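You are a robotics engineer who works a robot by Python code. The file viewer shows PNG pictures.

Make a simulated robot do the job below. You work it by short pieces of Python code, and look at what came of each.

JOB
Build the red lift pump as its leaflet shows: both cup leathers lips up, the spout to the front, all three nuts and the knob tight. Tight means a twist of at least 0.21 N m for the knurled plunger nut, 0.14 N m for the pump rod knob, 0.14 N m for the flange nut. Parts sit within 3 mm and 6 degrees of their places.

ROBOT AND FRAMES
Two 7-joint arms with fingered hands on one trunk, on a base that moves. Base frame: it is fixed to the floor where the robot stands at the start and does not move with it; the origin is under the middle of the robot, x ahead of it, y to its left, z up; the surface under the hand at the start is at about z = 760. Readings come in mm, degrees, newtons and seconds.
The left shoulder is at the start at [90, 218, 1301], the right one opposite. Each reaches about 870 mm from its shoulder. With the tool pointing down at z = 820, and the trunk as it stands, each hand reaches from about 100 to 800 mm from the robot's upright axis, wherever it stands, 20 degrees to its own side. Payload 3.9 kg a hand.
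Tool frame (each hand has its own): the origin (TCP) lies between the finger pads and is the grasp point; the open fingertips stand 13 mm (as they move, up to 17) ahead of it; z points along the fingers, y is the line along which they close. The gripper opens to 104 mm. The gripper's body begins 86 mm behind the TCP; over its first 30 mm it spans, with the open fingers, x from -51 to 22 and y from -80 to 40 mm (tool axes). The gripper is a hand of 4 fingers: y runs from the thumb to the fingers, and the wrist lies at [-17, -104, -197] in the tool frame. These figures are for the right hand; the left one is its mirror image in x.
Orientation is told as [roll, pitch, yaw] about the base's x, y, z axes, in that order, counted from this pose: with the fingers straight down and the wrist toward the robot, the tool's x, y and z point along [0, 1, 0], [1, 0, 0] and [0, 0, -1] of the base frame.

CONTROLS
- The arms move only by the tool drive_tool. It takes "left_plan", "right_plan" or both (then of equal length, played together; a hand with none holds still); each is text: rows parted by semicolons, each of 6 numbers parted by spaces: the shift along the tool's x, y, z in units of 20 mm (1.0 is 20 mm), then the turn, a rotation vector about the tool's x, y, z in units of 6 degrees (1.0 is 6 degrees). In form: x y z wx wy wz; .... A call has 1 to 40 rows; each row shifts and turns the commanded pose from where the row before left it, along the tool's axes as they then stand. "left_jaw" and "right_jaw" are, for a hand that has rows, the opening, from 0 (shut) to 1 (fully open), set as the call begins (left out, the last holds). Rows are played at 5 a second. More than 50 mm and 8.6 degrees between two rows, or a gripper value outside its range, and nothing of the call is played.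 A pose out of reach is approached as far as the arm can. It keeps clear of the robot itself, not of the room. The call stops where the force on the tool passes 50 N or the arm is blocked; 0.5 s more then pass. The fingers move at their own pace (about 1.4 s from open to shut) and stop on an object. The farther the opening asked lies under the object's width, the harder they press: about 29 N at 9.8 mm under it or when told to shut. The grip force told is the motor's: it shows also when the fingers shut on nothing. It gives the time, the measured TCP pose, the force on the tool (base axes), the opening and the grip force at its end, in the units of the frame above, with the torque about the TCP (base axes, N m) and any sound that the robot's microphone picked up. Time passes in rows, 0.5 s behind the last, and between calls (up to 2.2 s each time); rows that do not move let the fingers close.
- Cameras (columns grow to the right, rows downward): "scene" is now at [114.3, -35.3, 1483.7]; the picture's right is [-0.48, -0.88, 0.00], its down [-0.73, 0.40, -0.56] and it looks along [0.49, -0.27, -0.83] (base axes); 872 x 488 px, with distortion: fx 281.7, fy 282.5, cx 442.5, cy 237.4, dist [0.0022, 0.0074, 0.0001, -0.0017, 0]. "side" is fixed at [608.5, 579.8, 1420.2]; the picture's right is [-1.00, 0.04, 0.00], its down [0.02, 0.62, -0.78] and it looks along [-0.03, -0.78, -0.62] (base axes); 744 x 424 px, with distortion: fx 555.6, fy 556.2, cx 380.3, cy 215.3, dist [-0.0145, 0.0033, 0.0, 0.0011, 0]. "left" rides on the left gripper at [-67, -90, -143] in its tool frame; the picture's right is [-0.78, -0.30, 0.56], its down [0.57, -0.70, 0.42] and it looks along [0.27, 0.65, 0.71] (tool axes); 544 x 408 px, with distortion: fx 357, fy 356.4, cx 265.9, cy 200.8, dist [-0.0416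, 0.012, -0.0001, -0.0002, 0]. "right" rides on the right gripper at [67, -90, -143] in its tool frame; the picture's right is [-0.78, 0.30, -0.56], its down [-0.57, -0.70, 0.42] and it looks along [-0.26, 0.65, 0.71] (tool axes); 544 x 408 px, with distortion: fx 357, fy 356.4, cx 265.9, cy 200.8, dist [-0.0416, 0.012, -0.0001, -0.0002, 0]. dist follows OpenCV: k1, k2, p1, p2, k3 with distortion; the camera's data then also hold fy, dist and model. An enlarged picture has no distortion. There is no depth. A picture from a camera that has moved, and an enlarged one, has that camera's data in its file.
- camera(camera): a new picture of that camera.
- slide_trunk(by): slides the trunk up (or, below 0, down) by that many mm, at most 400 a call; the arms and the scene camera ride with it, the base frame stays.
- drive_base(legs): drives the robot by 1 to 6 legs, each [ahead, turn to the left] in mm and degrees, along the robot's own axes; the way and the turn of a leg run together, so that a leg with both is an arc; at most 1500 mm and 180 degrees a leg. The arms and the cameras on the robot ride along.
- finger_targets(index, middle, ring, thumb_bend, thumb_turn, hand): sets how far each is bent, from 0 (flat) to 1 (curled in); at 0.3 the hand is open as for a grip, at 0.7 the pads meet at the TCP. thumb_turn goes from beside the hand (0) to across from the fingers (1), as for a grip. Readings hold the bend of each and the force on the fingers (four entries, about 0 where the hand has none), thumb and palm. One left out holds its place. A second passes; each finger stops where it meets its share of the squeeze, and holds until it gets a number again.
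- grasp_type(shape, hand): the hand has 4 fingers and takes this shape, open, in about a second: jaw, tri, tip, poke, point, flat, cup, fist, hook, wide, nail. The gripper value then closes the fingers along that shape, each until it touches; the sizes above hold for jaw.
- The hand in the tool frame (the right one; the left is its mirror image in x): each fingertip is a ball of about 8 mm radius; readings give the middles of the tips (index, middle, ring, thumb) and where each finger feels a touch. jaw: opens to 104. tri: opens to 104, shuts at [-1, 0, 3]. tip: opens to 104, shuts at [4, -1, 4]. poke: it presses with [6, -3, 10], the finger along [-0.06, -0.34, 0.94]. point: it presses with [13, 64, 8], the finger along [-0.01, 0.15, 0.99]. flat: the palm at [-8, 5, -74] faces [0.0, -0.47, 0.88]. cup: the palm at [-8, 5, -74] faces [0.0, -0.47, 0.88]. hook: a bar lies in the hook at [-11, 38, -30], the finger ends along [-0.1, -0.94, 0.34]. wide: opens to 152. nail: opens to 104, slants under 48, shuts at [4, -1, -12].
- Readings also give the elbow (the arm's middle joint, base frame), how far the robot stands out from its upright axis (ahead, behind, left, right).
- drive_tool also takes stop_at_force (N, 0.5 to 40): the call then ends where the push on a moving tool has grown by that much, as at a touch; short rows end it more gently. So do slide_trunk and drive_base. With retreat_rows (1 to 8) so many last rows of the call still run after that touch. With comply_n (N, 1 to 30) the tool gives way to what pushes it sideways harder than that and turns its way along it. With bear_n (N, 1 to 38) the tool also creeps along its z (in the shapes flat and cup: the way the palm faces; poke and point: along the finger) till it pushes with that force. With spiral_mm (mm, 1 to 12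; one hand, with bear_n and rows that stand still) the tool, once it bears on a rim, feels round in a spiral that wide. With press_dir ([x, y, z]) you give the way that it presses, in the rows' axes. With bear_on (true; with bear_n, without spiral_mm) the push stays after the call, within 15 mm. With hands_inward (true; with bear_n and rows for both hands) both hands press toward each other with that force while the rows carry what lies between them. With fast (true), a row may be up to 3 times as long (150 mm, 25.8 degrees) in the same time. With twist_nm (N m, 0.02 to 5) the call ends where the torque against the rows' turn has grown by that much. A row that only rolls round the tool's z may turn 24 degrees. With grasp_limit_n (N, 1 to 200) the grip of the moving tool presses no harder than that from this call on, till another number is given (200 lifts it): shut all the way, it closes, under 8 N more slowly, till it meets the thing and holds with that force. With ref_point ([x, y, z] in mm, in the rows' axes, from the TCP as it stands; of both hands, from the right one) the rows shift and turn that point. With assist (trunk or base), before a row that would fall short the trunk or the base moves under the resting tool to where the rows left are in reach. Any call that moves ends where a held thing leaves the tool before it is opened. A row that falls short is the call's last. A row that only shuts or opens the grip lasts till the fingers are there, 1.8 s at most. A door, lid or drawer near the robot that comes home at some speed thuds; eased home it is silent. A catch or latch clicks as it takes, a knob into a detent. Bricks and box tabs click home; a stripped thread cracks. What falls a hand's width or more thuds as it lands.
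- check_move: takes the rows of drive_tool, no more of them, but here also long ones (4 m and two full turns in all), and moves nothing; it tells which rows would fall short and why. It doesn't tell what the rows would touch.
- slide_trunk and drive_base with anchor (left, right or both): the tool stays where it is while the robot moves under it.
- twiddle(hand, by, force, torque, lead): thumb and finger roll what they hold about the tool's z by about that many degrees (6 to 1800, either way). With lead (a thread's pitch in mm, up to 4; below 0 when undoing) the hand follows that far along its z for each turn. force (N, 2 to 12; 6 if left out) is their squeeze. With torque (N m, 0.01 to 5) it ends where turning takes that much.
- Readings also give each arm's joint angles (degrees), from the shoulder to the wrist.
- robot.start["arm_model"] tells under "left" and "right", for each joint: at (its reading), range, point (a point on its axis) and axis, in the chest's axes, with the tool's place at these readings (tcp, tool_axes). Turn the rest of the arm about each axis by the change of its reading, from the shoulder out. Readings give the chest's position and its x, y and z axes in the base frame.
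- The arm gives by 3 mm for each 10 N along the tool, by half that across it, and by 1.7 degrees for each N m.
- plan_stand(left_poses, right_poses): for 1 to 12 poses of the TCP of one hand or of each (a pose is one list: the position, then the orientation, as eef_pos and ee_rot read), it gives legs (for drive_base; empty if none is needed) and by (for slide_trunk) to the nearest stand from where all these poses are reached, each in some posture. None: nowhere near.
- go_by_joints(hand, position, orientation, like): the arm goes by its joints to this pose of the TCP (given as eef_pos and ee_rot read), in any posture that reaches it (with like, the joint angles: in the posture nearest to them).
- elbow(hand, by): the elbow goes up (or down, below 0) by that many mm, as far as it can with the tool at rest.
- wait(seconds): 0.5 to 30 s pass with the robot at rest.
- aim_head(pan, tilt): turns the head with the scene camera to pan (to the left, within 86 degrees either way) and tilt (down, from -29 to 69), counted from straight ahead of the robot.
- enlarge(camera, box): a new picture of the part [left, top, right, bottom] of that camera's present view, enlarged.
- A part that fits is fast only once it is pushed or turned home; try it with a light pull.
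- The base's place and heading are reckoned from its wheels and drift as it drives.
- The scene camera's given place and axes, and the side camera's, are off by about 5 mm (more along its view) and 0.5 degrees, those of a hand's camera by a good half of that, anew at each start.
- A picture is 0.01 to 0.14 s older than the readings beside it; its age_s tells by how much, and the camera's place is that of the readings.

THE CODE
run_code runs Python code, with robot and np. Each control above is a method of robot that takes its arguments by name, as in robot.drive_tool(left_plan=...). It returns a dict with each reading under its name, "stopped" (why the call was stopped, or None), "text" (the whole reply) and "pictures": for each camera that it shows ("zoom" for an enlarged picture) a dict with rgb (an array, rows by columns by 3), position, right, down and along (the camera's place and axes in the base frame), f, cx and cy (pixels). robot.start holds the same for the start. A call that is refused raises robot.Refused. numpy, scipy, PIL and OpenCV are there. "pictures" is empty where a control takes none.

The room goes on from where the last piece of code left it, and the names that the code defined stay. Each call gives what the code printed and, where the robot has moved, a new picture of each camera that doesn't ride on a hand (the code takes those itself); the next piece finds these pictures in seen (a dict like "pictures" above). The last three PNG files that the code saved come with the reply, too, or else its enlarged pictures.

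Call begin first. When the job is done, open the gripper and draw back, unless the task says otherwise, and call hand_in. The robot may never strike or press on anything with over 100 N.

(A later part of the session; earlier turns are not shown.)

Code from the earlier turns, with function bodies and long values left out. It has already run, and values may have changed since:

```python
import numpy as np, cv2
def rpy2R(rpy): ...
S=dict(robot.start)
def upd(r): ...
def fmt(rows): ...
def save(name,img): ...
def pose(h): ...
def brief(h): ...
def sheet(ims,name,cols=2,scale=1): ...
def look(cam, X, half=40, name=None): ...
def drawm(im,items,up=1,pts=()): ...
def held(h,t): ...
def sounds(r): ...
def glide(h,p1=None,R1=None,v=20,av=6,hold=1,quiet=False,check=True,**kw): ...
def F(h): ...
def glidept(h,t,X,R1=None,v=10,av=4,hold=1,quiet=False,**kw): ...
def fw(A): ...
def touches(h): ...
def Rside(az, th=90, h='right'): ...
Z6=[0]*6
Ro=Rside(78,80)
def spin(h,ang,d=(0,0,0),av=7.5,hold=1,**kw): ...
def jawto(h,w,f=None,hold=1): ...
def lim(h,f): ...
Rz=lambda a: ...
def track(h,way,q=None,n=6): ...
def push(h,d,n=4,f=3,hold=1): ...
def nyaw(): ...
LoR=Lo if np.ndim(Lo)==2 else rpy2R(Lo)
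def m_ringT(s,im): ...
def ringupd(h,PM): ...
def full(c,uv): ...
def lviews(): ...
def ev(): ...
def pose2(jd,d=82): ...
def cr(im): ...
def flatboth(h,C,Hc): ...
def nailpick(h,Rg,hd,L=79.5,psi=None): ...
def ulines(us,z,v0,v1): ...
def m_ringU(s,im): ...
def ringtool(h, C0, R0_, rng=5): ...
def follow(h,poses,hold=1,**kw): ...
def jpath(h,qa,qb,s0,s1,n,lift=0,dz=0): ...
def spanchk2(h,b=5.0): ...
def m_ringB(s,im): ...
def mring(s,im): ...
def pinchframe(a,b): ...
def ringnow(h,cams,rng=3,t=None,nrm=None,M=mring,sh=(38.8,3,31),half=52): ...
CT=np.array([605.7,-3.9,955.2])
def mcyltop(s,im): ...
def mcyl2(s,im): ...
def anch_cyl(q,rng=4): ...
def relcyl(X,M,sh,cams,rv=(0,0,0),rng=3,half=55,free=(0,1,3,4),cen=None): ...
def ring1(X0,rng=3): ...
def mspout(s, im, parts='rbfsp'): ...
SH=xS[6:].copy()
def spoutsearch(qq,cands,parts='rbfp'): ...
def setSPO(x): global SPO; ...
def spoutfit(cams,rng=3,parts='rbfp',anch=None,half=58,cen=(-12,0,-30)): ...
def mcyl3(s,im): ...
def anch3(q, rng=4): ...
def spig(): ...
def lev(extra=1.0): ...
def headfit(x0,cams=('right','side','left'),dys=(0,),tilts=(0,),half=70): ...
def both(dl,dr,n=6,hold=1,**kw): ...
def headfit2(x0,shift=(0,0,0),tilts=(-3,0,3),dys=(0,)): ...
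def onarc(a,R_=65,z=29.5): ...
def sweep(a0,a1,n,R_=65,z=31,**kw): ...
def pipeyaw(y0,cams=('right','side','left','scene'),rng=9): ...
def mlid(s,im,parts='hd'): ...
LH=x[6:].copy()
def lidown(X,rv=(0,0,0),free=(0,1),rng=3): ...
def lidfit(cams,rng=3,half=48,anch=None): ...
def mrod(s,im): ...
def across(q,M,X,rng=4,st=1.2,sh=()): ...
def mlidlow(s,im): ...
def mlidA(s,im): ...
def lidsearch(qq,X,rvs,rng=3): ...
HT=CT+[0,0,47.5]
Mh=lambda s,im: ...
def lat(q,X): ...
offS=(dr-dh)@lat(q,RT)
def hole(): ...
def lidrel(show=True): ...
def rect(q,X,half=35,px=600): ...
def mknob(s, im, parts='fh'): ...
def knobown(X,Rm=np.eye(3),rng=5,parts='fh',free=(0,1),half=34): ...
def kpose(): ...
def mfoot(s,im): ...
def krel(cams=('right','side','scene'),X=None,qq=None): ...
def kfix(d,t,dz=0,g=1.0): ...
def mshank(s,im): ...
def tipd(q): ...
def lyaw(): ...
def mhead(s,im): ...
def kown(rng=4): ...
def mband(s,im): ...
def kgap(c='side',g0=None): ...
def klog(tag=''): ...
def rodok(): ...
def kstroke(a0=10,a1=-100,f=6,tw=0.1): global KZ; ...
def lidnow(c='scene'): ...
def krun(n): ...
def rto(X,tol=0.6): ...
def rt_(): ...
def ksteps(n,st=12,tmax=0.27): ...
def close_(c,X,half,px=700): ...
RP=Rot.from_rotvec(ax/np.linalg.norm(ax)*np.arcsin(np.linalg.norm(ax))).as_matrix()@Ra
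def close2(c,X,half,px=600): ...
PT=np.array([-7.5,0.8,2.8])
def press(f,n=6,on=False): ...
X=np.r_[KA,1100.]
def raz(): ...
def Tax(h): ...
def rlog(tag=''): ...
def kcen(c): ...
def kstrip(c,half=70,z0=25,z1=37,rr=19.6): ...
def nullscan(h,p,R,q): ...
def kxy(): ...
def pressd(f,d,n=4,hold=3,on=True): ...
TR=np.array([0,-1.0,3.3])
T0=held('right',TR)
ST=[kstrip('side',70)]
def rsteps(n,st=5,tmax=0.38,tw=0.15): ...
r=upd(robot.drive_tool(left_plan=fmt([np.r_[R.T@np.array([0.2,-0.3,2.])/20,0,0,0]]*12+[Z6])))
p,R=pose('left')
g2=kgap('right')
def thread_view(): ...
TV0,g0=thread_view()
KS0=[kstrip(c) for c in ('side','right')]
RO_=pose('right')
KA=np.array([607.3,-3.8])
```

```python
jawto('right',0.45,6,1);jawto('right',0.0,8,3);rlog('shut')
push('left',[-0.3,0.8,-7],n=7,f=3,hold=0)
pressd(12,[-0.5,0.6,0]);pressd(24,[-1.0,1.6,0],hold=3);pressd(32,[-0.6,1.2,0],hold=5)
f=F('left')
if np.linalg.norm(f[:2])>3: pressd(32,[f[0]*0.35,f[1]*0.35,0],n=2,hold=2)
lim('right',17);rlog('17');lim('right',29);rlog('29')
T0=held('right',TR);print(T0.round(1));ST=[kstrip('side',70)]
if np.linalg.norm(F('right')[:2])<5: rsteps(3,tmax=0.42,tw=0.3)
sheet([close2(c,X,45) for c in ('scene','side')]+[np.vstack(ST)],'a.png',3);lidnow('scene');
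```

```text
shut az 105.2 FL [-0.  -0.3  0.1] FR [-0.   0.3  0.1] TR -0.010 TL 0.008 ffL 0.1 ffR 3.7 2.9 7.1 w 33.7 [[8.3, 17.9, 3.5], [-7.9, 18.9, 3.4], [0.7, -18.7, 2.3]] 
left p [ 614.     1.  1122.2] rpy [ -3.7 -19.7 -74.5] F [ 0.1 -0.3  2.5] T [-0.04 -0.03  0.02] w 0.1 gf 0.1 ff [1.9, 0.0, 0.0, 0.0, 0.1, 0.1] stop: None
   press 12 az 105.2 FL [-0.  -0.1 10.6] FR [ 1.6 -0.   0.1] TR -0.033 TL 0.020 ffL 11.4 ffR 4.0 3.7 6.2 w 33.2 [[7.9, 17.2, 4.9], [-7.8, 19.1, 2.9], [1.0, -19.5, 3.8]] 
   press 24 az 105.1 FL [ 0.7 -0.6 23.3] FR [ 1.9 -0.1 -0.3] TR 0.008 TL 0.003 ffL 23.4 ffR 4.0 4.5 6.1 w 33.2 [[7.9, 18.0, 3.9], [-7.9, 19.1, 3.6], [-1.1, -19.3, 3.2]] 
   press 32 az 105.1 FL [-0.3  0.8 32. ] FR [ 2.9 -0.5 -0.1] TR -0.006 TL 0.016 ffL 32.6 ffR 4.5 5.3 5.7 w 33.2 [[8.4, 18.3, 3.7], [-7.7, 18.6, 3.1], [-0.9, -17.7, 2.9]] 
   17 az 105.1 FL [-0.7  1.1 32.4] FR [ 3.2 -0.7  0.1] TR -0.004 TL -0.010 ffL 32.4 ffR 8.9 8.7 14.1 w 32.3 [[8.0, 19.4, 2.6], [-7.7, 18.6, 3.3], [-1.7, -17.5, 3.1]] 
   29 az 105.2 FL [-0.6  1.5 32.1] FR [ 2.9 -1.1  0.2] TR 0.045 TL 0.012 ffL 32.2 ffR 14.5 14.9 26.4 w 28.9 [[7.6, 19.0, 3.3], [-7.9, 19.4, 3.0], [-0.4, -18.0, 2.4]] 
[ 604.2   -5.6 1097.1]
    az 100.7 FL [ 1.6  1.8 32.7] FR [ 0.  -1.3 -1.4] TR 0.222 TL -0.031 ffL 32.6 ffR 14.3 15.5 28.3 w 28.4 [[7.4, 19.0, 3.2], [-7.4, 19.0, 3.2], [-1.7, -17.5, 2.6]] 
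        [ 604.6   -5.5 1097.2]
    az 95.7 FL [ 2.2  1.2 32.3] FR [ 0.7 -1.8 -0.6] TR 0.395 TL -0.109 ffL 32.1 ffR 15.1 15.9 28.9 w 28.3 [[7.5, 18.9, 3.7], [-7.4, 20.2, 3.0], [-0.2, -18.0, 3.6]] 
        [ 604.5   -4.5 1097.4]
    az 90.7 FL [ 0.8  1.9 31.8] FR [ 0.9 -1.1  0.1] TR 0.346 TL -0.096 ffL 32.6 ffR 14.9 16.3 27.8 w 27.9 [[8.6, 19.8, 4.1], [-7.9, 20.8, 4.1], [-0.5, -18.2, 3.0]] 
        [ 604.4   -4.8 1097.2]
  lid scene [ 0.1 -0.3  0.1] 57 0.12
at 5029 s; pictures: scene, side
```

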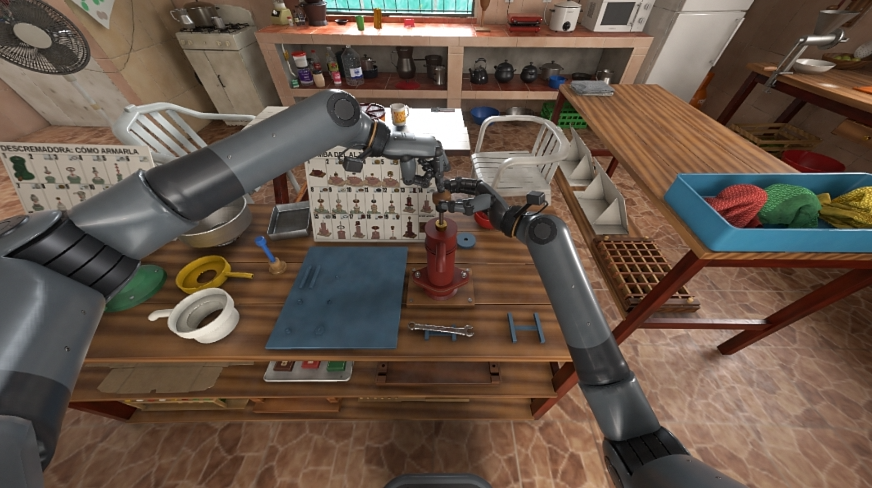

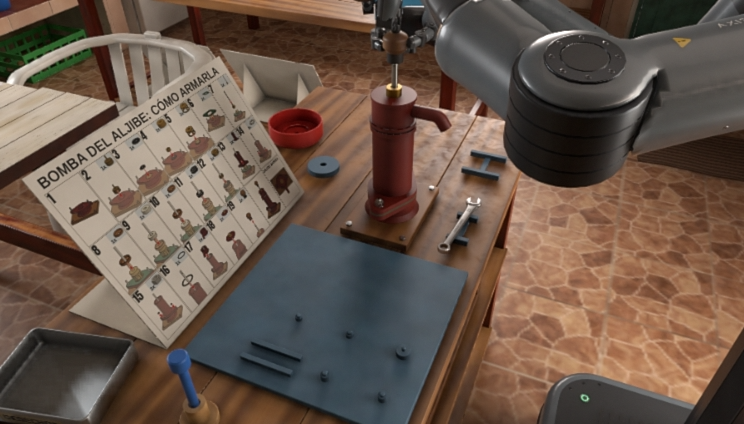

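```python
sounds(upd(robot.wait(seconds=0.5)));rlog('held')
lim('right',12);jawto('right',0.62,10,2);rlog('open')
R=pose('left')[1];r=upd(robot.drive_tool(left_plan=fmt([np.r_[R.T@np.array([0.18,-0.25,2.])/20,0,0,0]]*15+[Z6])));sounds(r);brief('left')
glidept('right',TR,np.r_[KA,1097]-fw(90)*75,v=9,stop_at_force=3,hold=1)
p,R=pose('left');glide('left',p+[0,20,30],v=10,stop_at_force=5)
jawto('right',0.2,10,1)
glide('right',RO_[0],RO_[1],v=14,av=5,stop_at_force=4,hold=2)
KA=kxy();TV1,g1=thread_view();print(KA.round(1),g0,g1)
sheet([TV0,TV1,np.vstack([KS0[1],kstrip('right')]),np.vstack(ST)],'a.png',2)
```

```text
held az 90.7 FL [ 0.6  1.7 32.2] FR [ 1.5 -1.2 -0.1] TR 0.349 TL -0.086 ffL 32.1 ffR 14.8 16.1 27.8 w 27.9 [[7.8, 20.2, 4.3], [-7.4, 19.8, 5.0], [0.2, -18.0, 3.0]] 
   open az 90.1 FL [ 1.9  0.3 31.5] FR [ 0.4 -0.2 -1. ] TR -0.008 TL -0.011 ffL 31.1 ffR 0.0 0.0 0.0 w 64.3 [] 
left p [ 615.5   -2.  1129.1] rpy [ -3.9 -19.9 -74.1] F [0.2 0.5 0.3] T [-0.02  0.04  0.04] w 0.1 gf 0.1 ff [0.0, 0.0, 0.1, 0.1, 0.0, 0.1] stop: None
  at [ 604.2  -80.8 1099. ] F [-0.1  0.5  0.9] [11.7, 18.8, -1.7, 109.4, 80.7, -49.4, 40.2] 
left p [ 616.1   19.9 1158.7] rpy [ -3.8 -20.1 -74.3] F [ 0.2  0.1 -0.8] T [-0.01  0.01  0.02] w 0.1 gf 0.0 ff [0.0, 0.1, 0.1, 0.1, 0.0, 0.0] stop: None
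right p [ 556.7 -137.9  974.5] rpy [80.   0.3  9.6] F [ 0.2 -0.1 -0.2] T [-0.02  0.01  0.01] w 21.1 gf 0.1 ff [0.0, 0.0, 0.1, 0.0, 0.0, 0.1] stop: None
[604.8  -4.9] 3.8767353299169827 3.8715183224717293
at 5051 s; pictures: scene, side, a.png
```

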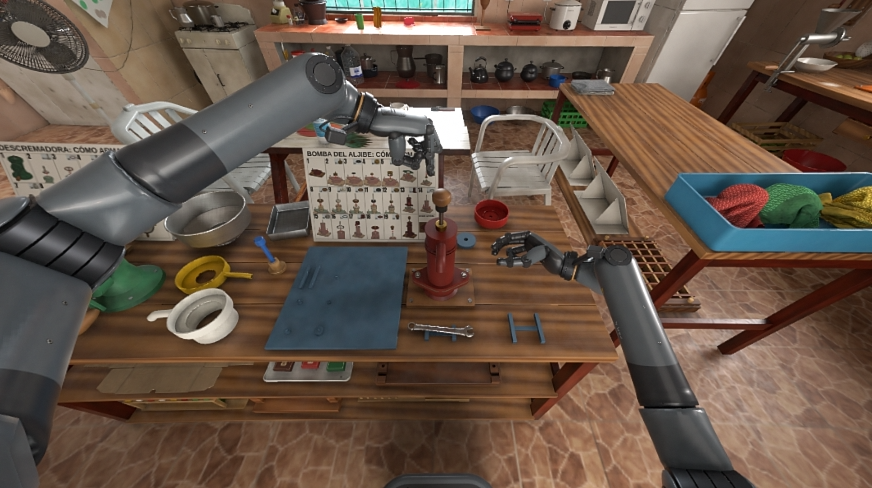

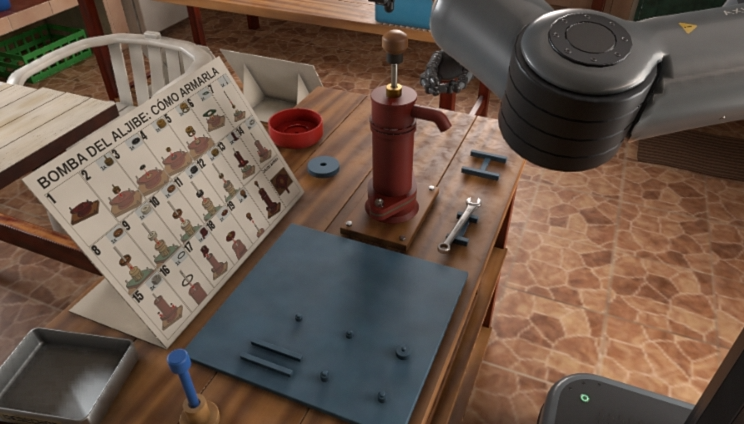

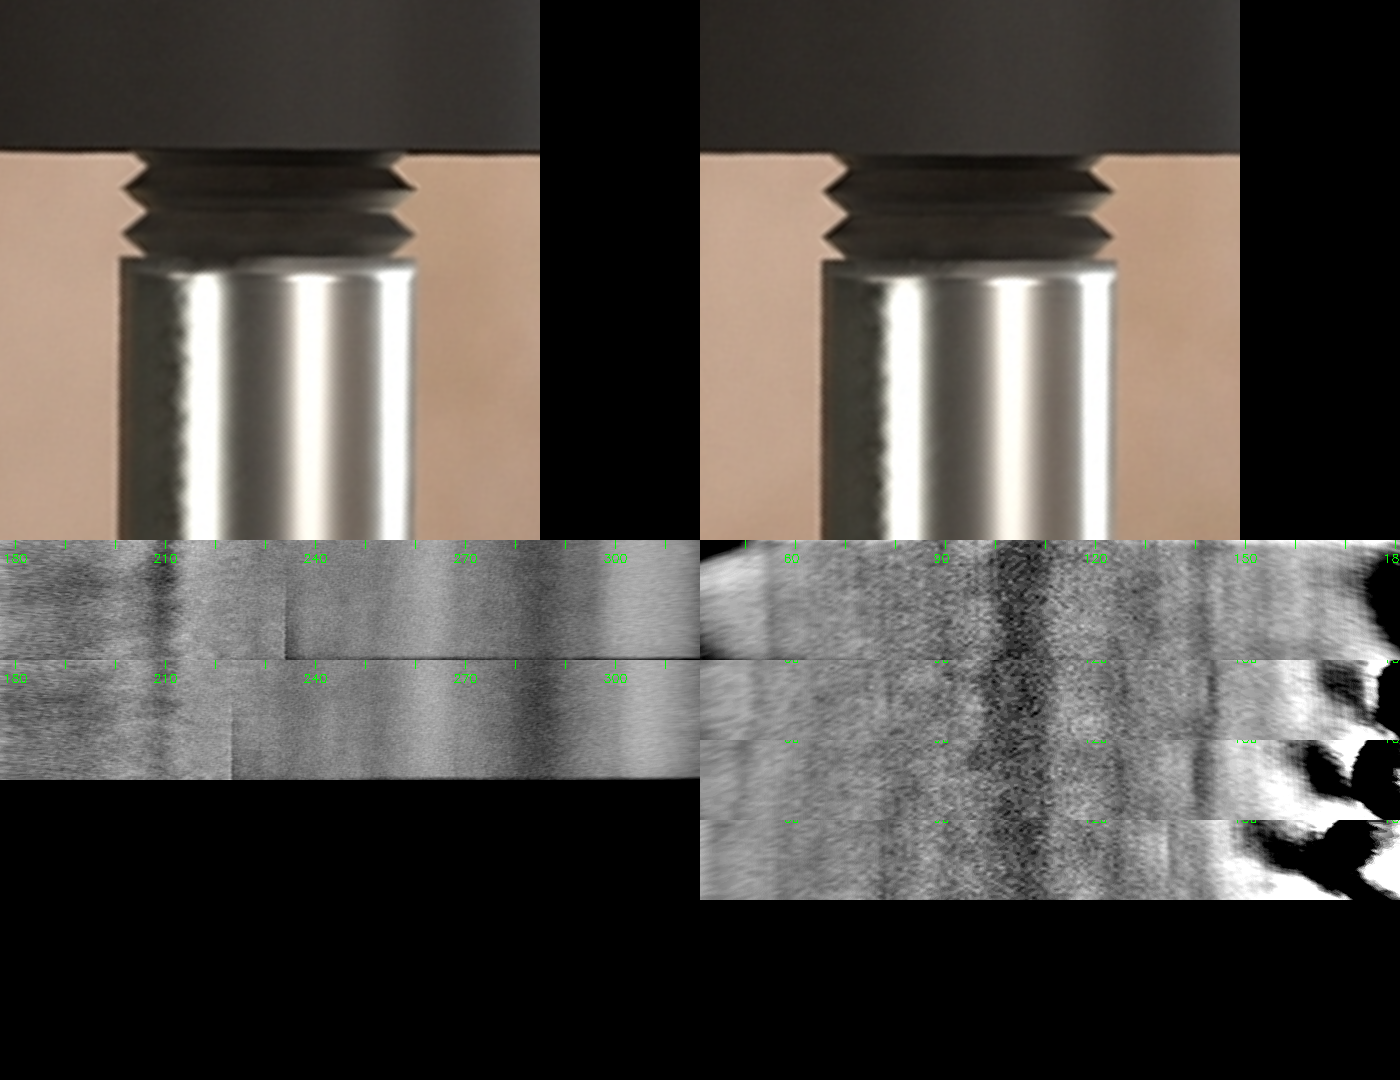

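```python
print(offS, Mh if not callable(Mh) else 'Mh fn')
p,R=pose('left');glide('left',p+[-20,130,20],v=18,quiet=True)
track('left',[([540,220,1080],rpy2R([-50,0,-30])),([520,150,1000],Rz(-10)@LoR)])
save('a.png',look('scene',CT+[0,0,20],150)['rgb'])
```

```text
0.611593617250428 Mh fn
    0.5 [ 50.  76. -38.  98. 133. -60. -22.] 0.0 31 [ 226.  475. 1253.]
    1.0 [ 42.  82. -41.  98. 141. -57.  -6.] 0.0 23 [ 193.  490. 1254.]
    0.5 [ 27.  82. -38. 105. 154. -36. -10.] 0.0 10 [ 162.  499. 1228.]
    1.0 [  9.  71. -29. 109. 164. -20. -18.] 0.0 0 [ 125.  490. 1159.]
at 5054 s; pictures: scene, side, a.png
```

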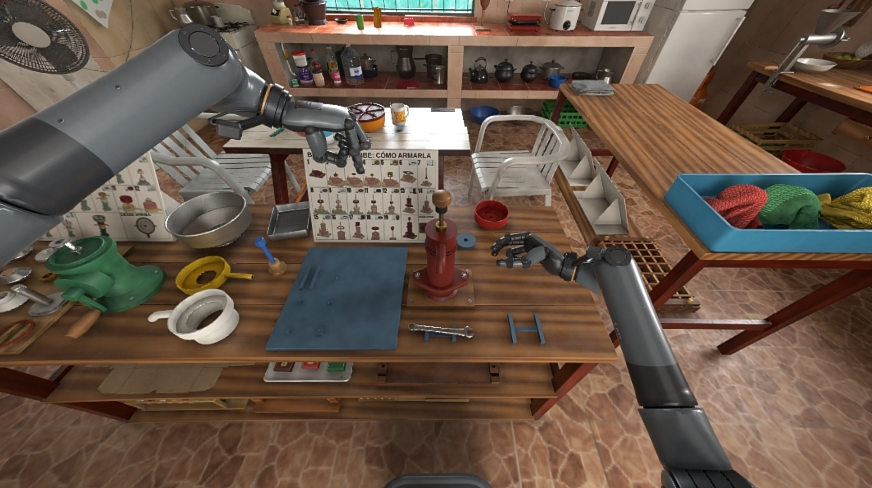

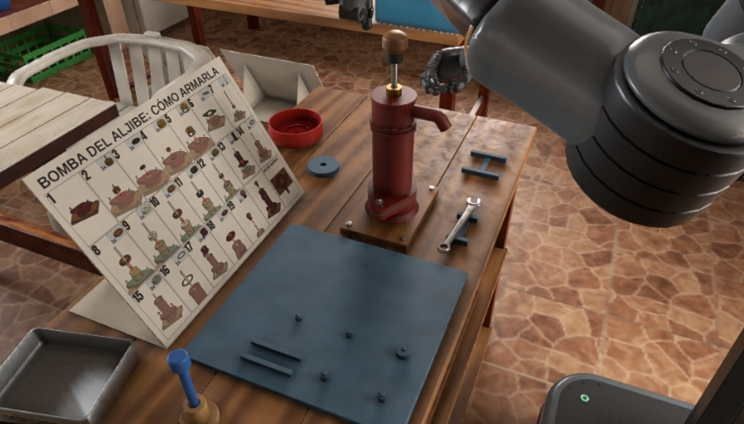

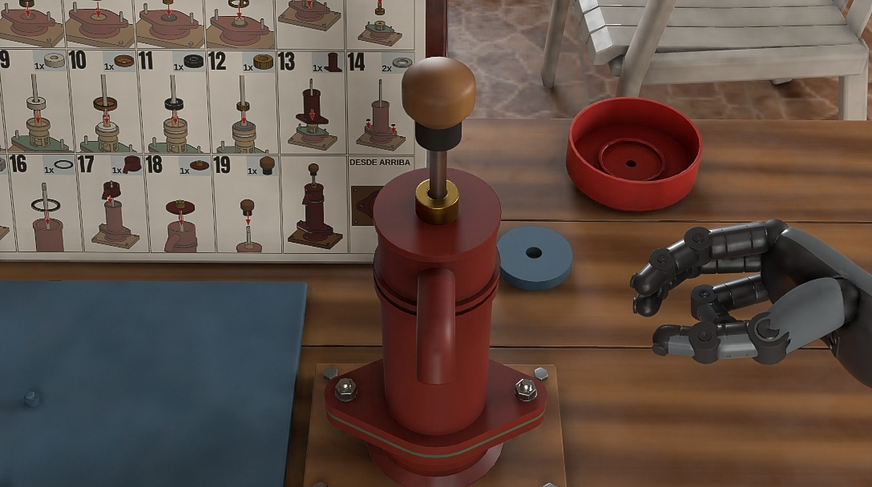

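```python
sounds(upd(robot.elbow(hand='left',by=-150)));print(S['left_joint angles'],S['left_elbow'])
glide('left',[545,230,1100],rpy2R([-50,0,-25]),v=20,av=6,quiet=True);print(S['left_joint angles'],S['left_elbow'])
if S['left_elbow'][2]>1100: sounds(upd(robot.elbow(hand='left',by=-90)))
glide('left',[520,150,985],Rz(-10)@LoR,v=18,av=6,stop_at_force=5,hold=2);print(S['left_joint angles'],S['left_elbow'])
def stackoff(cams=('side','scene','right','left')):
    A=[];B={'head':[],'lid':[],'knob':[]};ims=[]
    for c in cams:
        q=look(c,CT+[0,0,60],85);v=q['position']-CT;e1=np.cross([0,0,1],v);e1/=np.linalg.norm(e1)
        mcyl3.at=CT
        dc,nc,_=across(q,mcyl3,CT,rng=4.5,st=1.5)
        mspout.at=HT;mspout.R=np.eye(3);M=lambda s,im:mspout(s,im,'bf');dh,nh,_=across(q,M,HT+dc,rng=3,st=1.5,sh=SH)
        XL_=HT+[0,0,18.8];mlid.at=XL_;mlid.R=np.eye(3);dl,nl,_=across(q,mlid,XL_+dc,rng=3,st=1.5,sh=LH)
        XK=np.r_[CT[:2],1065.6];mknob.at=XK;mknob.R=np.eye(3);dk,nk,_=across(q,mfoot,XK+dc,rng=4.5,st=1.5,sh=(15.5,))
        print(c,'cyl',dc.round(1),nc,'| lateral head %.2f (%d) lid %.2f (%d) knob %.2f (%d)'%(dh@e1,nh,dl@e1,nl,dk@e1,nk),'| up',np.round([dh[2],dl[2],dk[2]],1))
        A.append(e1[:2]);B['head'].append(dh@e1);B['lid'].append(dl@e1);B['knob'].append(dk@e1)
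        ims.append(drawm(q,[(mcyl3,np.r_[CT+dc,0,0,0]),(M,np.r_[HT+dc+dh,0,0,0,SH]),(mlid,np.r_[XL_+dc+dl,0,0,0,LH]),(mfoot,np.r_[XK+dc+dk,0,0,0,15.5])]))
    for k in B: print(k,np.linalg.lstsq(np.array(A),np.array(B[k]),rcond=None)[0].round(2))
    return ims
sheet(stackoff(),'a.png',2)
```

```text
[44.0, 30.6, 3.9, 97.0, 85.8, -98.2, -30.4] [409.5, 191.5, 1110.6]
[22.9, 30.6, 15.5, 103.2, 84.6, -97.5, 17.0] [343.3, 249.4, 1050.2]
left p [519.5 148.2 984.6] rpy [-80.   -0.    1.8] F [-0.2  0.5  0.2] T [0.   0.   0.01] w 0.1 gf 0.0 ff [0.1, 0.0, 0.0, 0.0, 0.0, 0.0] stop: None
[-7.1, 12.4, 7.3, 114.3, 82.6, -59.9, 20.9] [171.6, 240.8, 975.7]
side cyl [-0.8 -0.3  0. ] 75 | lateral head -0.68 (67) lid 0.22 (116) knob 0.36 (65) | up [-0.3  0.2 -0.1]
scene cyl [-0.1 -0.4 -0.1] 58 | lateral head 0.29 (64) lid 0.39 (85) knob 0.64 (55) | up [ 0.1  0.3 -0. ]
right cyl [ 0.7 -0.1  0.4] 75 | lateral head 0.94 (75) lid -0.18 (105) knob 0.53 (66) | up [-0.2  0.4  0.2]
left cyl [0.8 0.  1.2] 85 | lateral head -0.63 (73) lid 0.25 (105) knob 0.54 (56) | up [-0.1  0.4 -0.2]
head [ 0.89 -0.29]
lid [-0.19 -0.29]
knob [ 0.02 -0.81]
at 5066 s; pictures: scene, side, a.png
```

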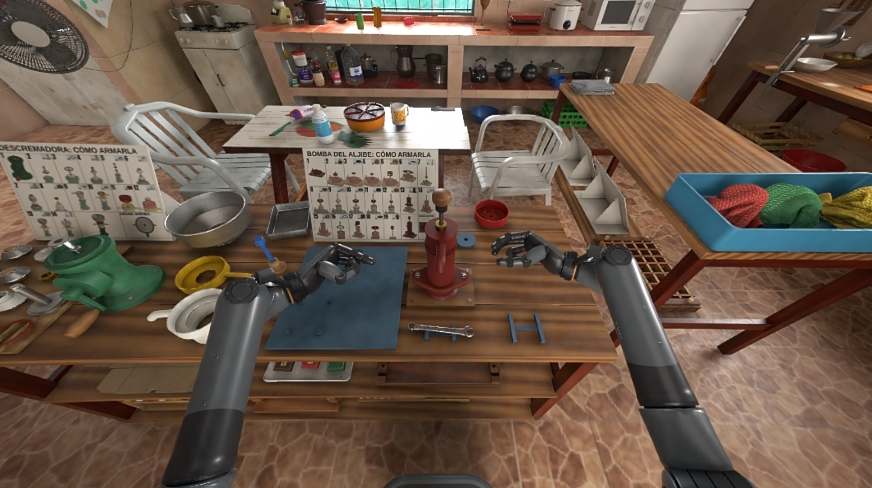

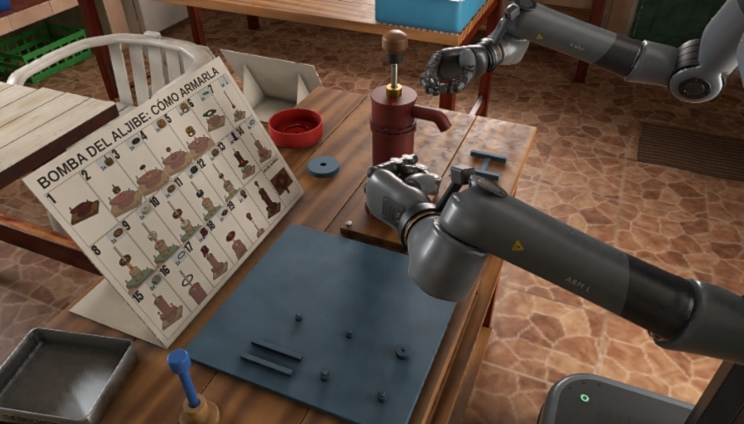

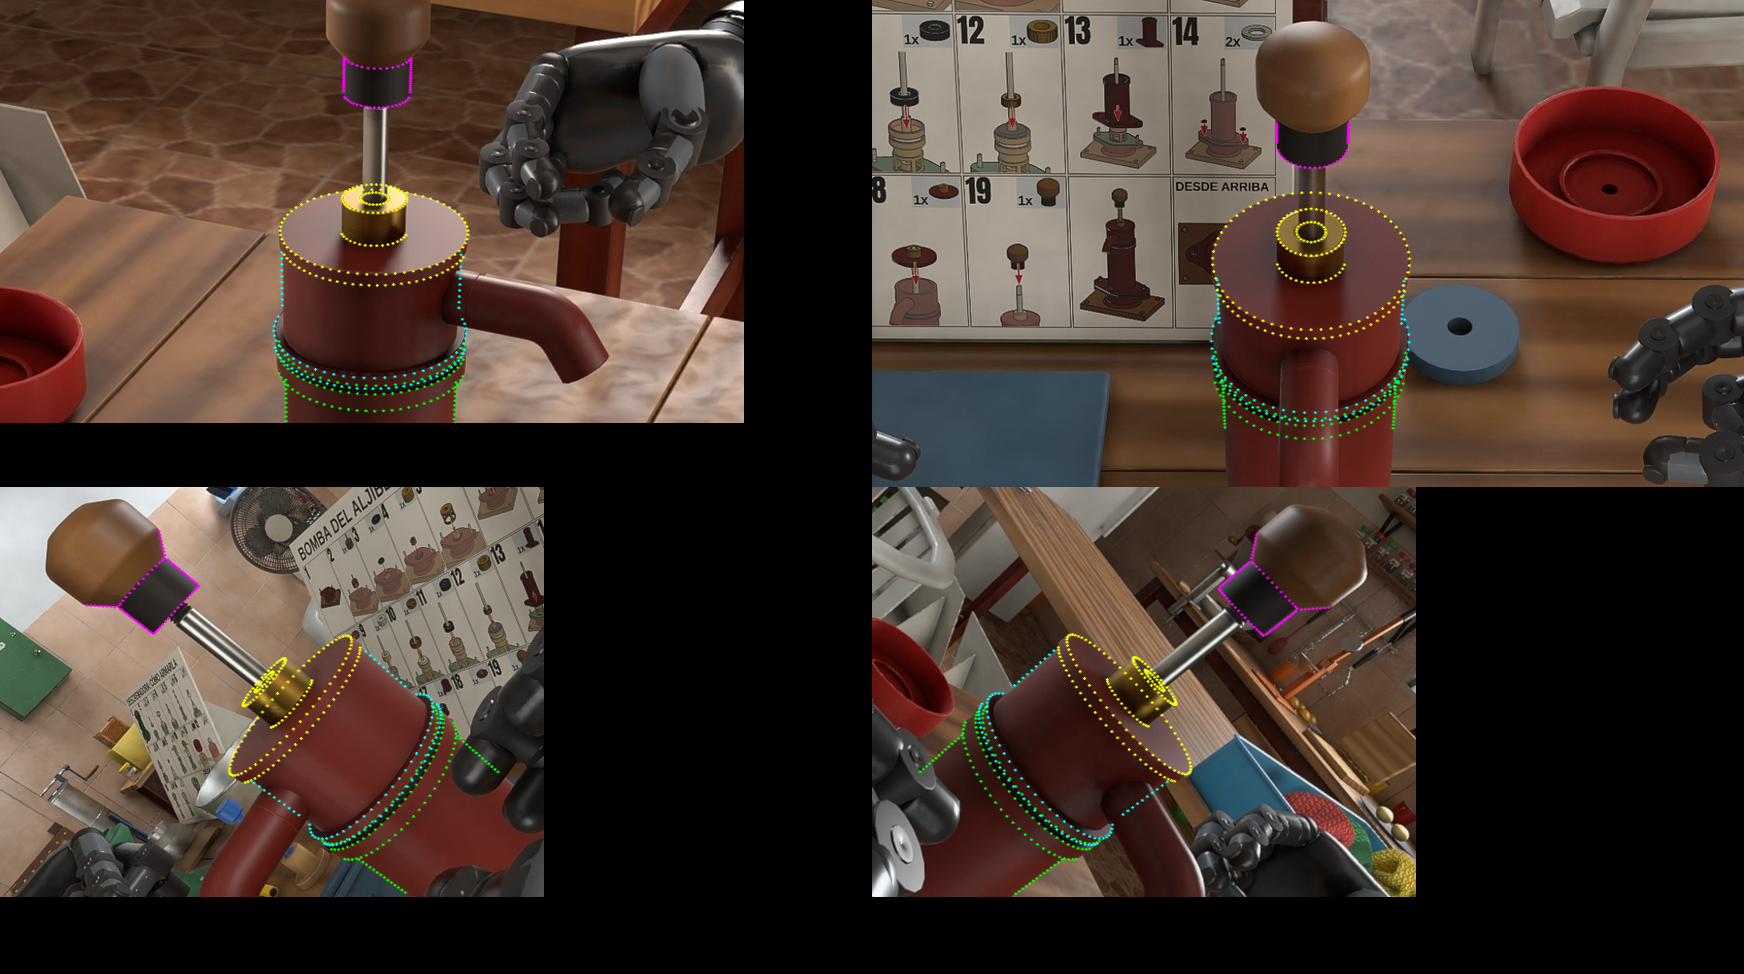

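```python
out,ims=pipeyaw(0,cams=('right','side','left','scene'));print(np.round(out,1))
sheet(ims,'a.png',2)
sheet([np.clip(rect(look(c,CT+[0,0,0],48),CT,48,600)['rgb'][150:450].astype(float)**0.8*3.6,0,255).astype(np.uint8) for c in ('right','left','side','scene')],'b.png',2)
q=look('scene',np.r_[CT[:2],830],75);save('c.png',q['rgb'])
```

```text
right body 94 0.09 yaw -1.7 23 0.09
   side body 85 0.11 yaw 0.5 32 0.07
   left body 97 0.1 yaw 0.5 28 0.08
   scene body 53 0.17 yaw -0.0 20 0.12
[-1.7  0.5  0.5 -0. ]
at 5066 s; pictures: a.png, b.png, c.png
```

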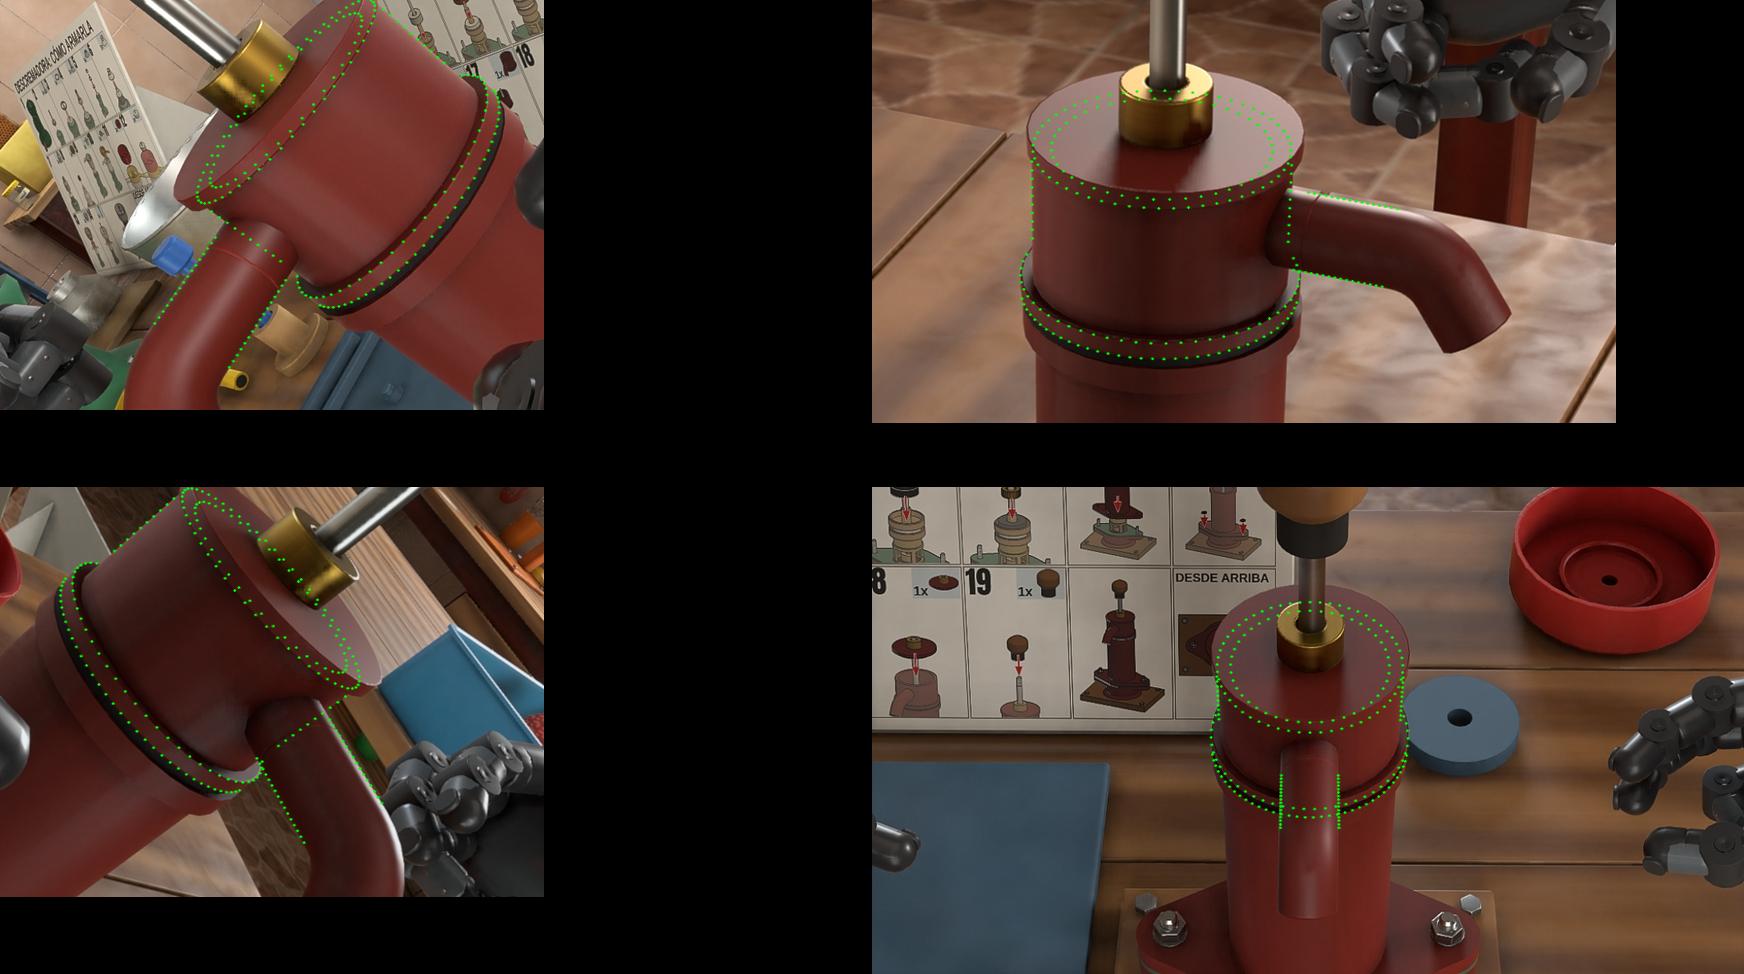

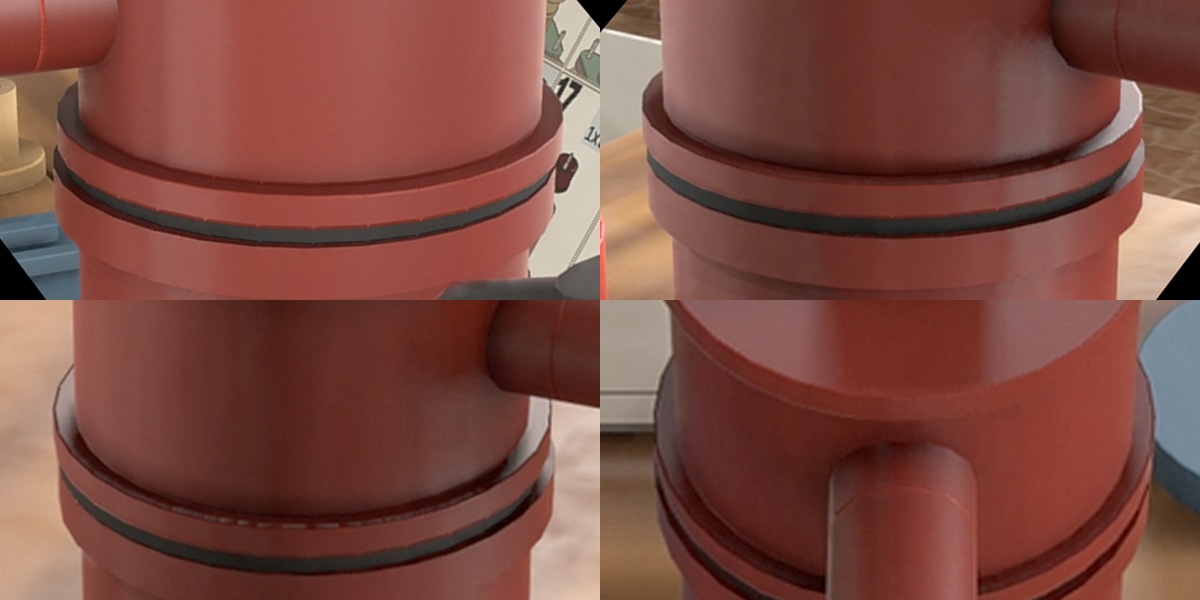

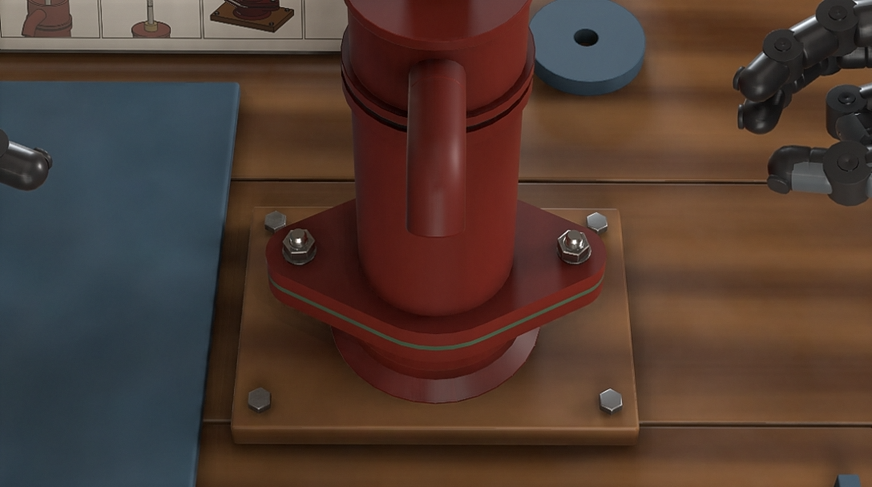

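```python
glide('left',[430,330,1030],LoR,v=20,av=5,stop_at_force=6)
glide('right',[430,-330,1030],Ro,v=20,av=5,stop_at_force=6)
for hh in ('left','right'):
    sounds(upd(robot.grasp_type(shape='jaw',hand=hh)));jawto(hh,1.0,None,1)
sounds(upd(robot.wait(seconds=10)));brief('left');brief('right')
s0=robot.start['pictures']['side']['rgb'];s1=robot.camera(camera='side')['pictures']['side']['rgb']
sheet([s0,s1],'a.png',2,1.3)
sheet(stackoff(('side','scene'))+[look('side',np.r_[CT[:2],930],190)['rgb'],look('scene',np.r_[CT[:2],900],200)['rgb']],'b.png',2)
print([l for l in S['text'].split('\n') if 'stops so far' in l])
```

```text
left p [ 428.4  329.9 1029.3] rpy [-80.1   0.1  11.9] F [ 0.1 -0.7 -0.3] T [-0.02 -0.01  0.03] w 0.1 gf 0.0 ff [0.0, 0.0, 0.0, 0.1, 0.0, 0.0] stop: None
right p [ 430.4 -331.5 1029.2] rpy [ 79.9   0.1 -12.1] F [-0.3  1.1  0.7] T [ 0.   -0.03  0.01] w 21.1 gf 0.0 ff [0.0, 0.0, 0.1, 0.0, 0.0, 0.0] stop: None
left p [ 428.4  329.8 1029.4] rpy [-80.1   0.1  11.9] F [ 0.1  0.3 -0.3] T [ 0.02 -0.   -0.01] w 96.6 gf 0.0 ff [0.0, 0.1, 0.1, 0.0, 0.0, 0.0] stop: None
right p [ 430.6 -331.4 1029.3] rpy [ 79.9   0.  -12.1] F [-0.5  0.1  0.4] T [-0.03  0.03  0.  ] w 96.9 gf 0.0 ff [0.1, 0.0, 0.0, 0.0, 0.1, 0.1] stop: None
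side cyl [-0.8 -0.3  0. ] 77 | lateral head -0.69 (69) lid 0.21 (117) knob 0.32 (63) | up [-0.3  0.2 -0. ]
scene cyl [-0.2 -0.4 -0.2] 57 | lateral head 0.25 (68) lid 0.41 (83) knob 0.63 (55) | up [ 0.1  0.3 -0. ]
head [ 0.83 -0.26]
lid [-0.07 -0.41]
knob [-0.11 -0.63]
['stops so far: 4, the hardest at 91 N']
at 5102 s; pictures: scene, side, a.png, b.png
```

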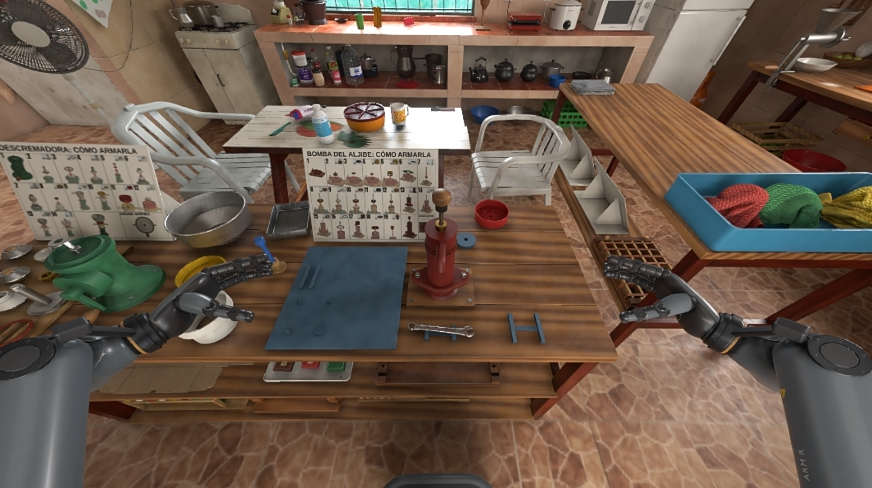

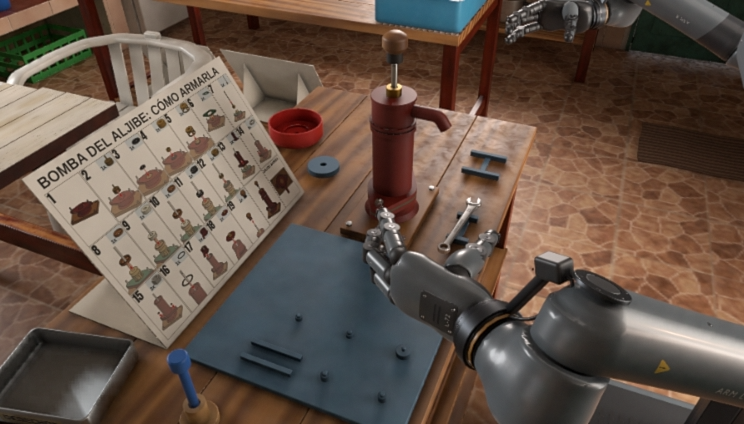

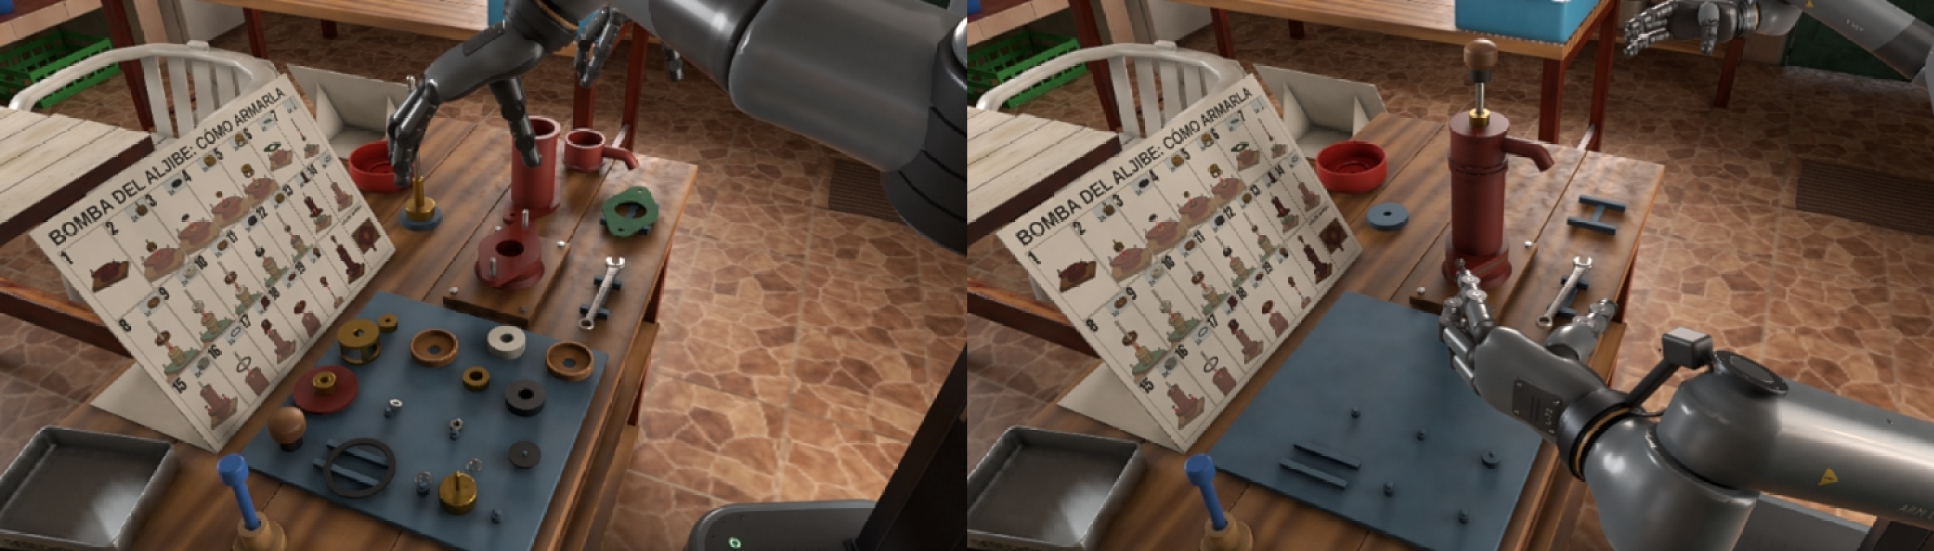

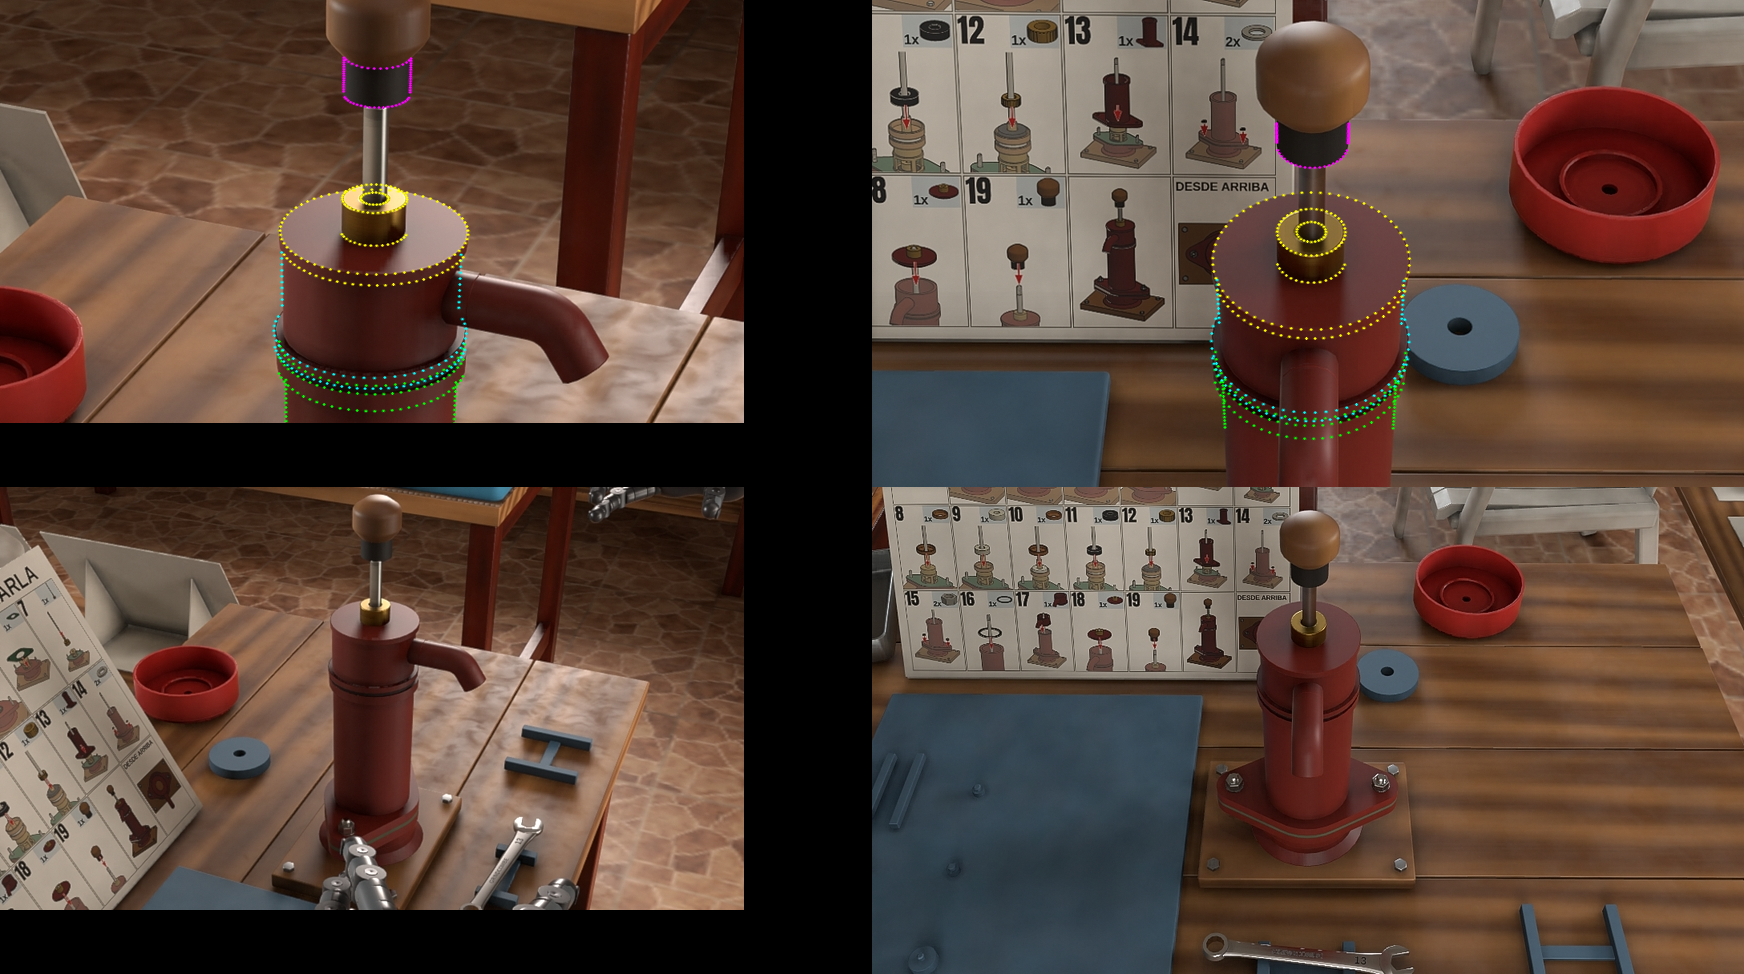

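Request:
hand_in()

```text
Handed in.
```

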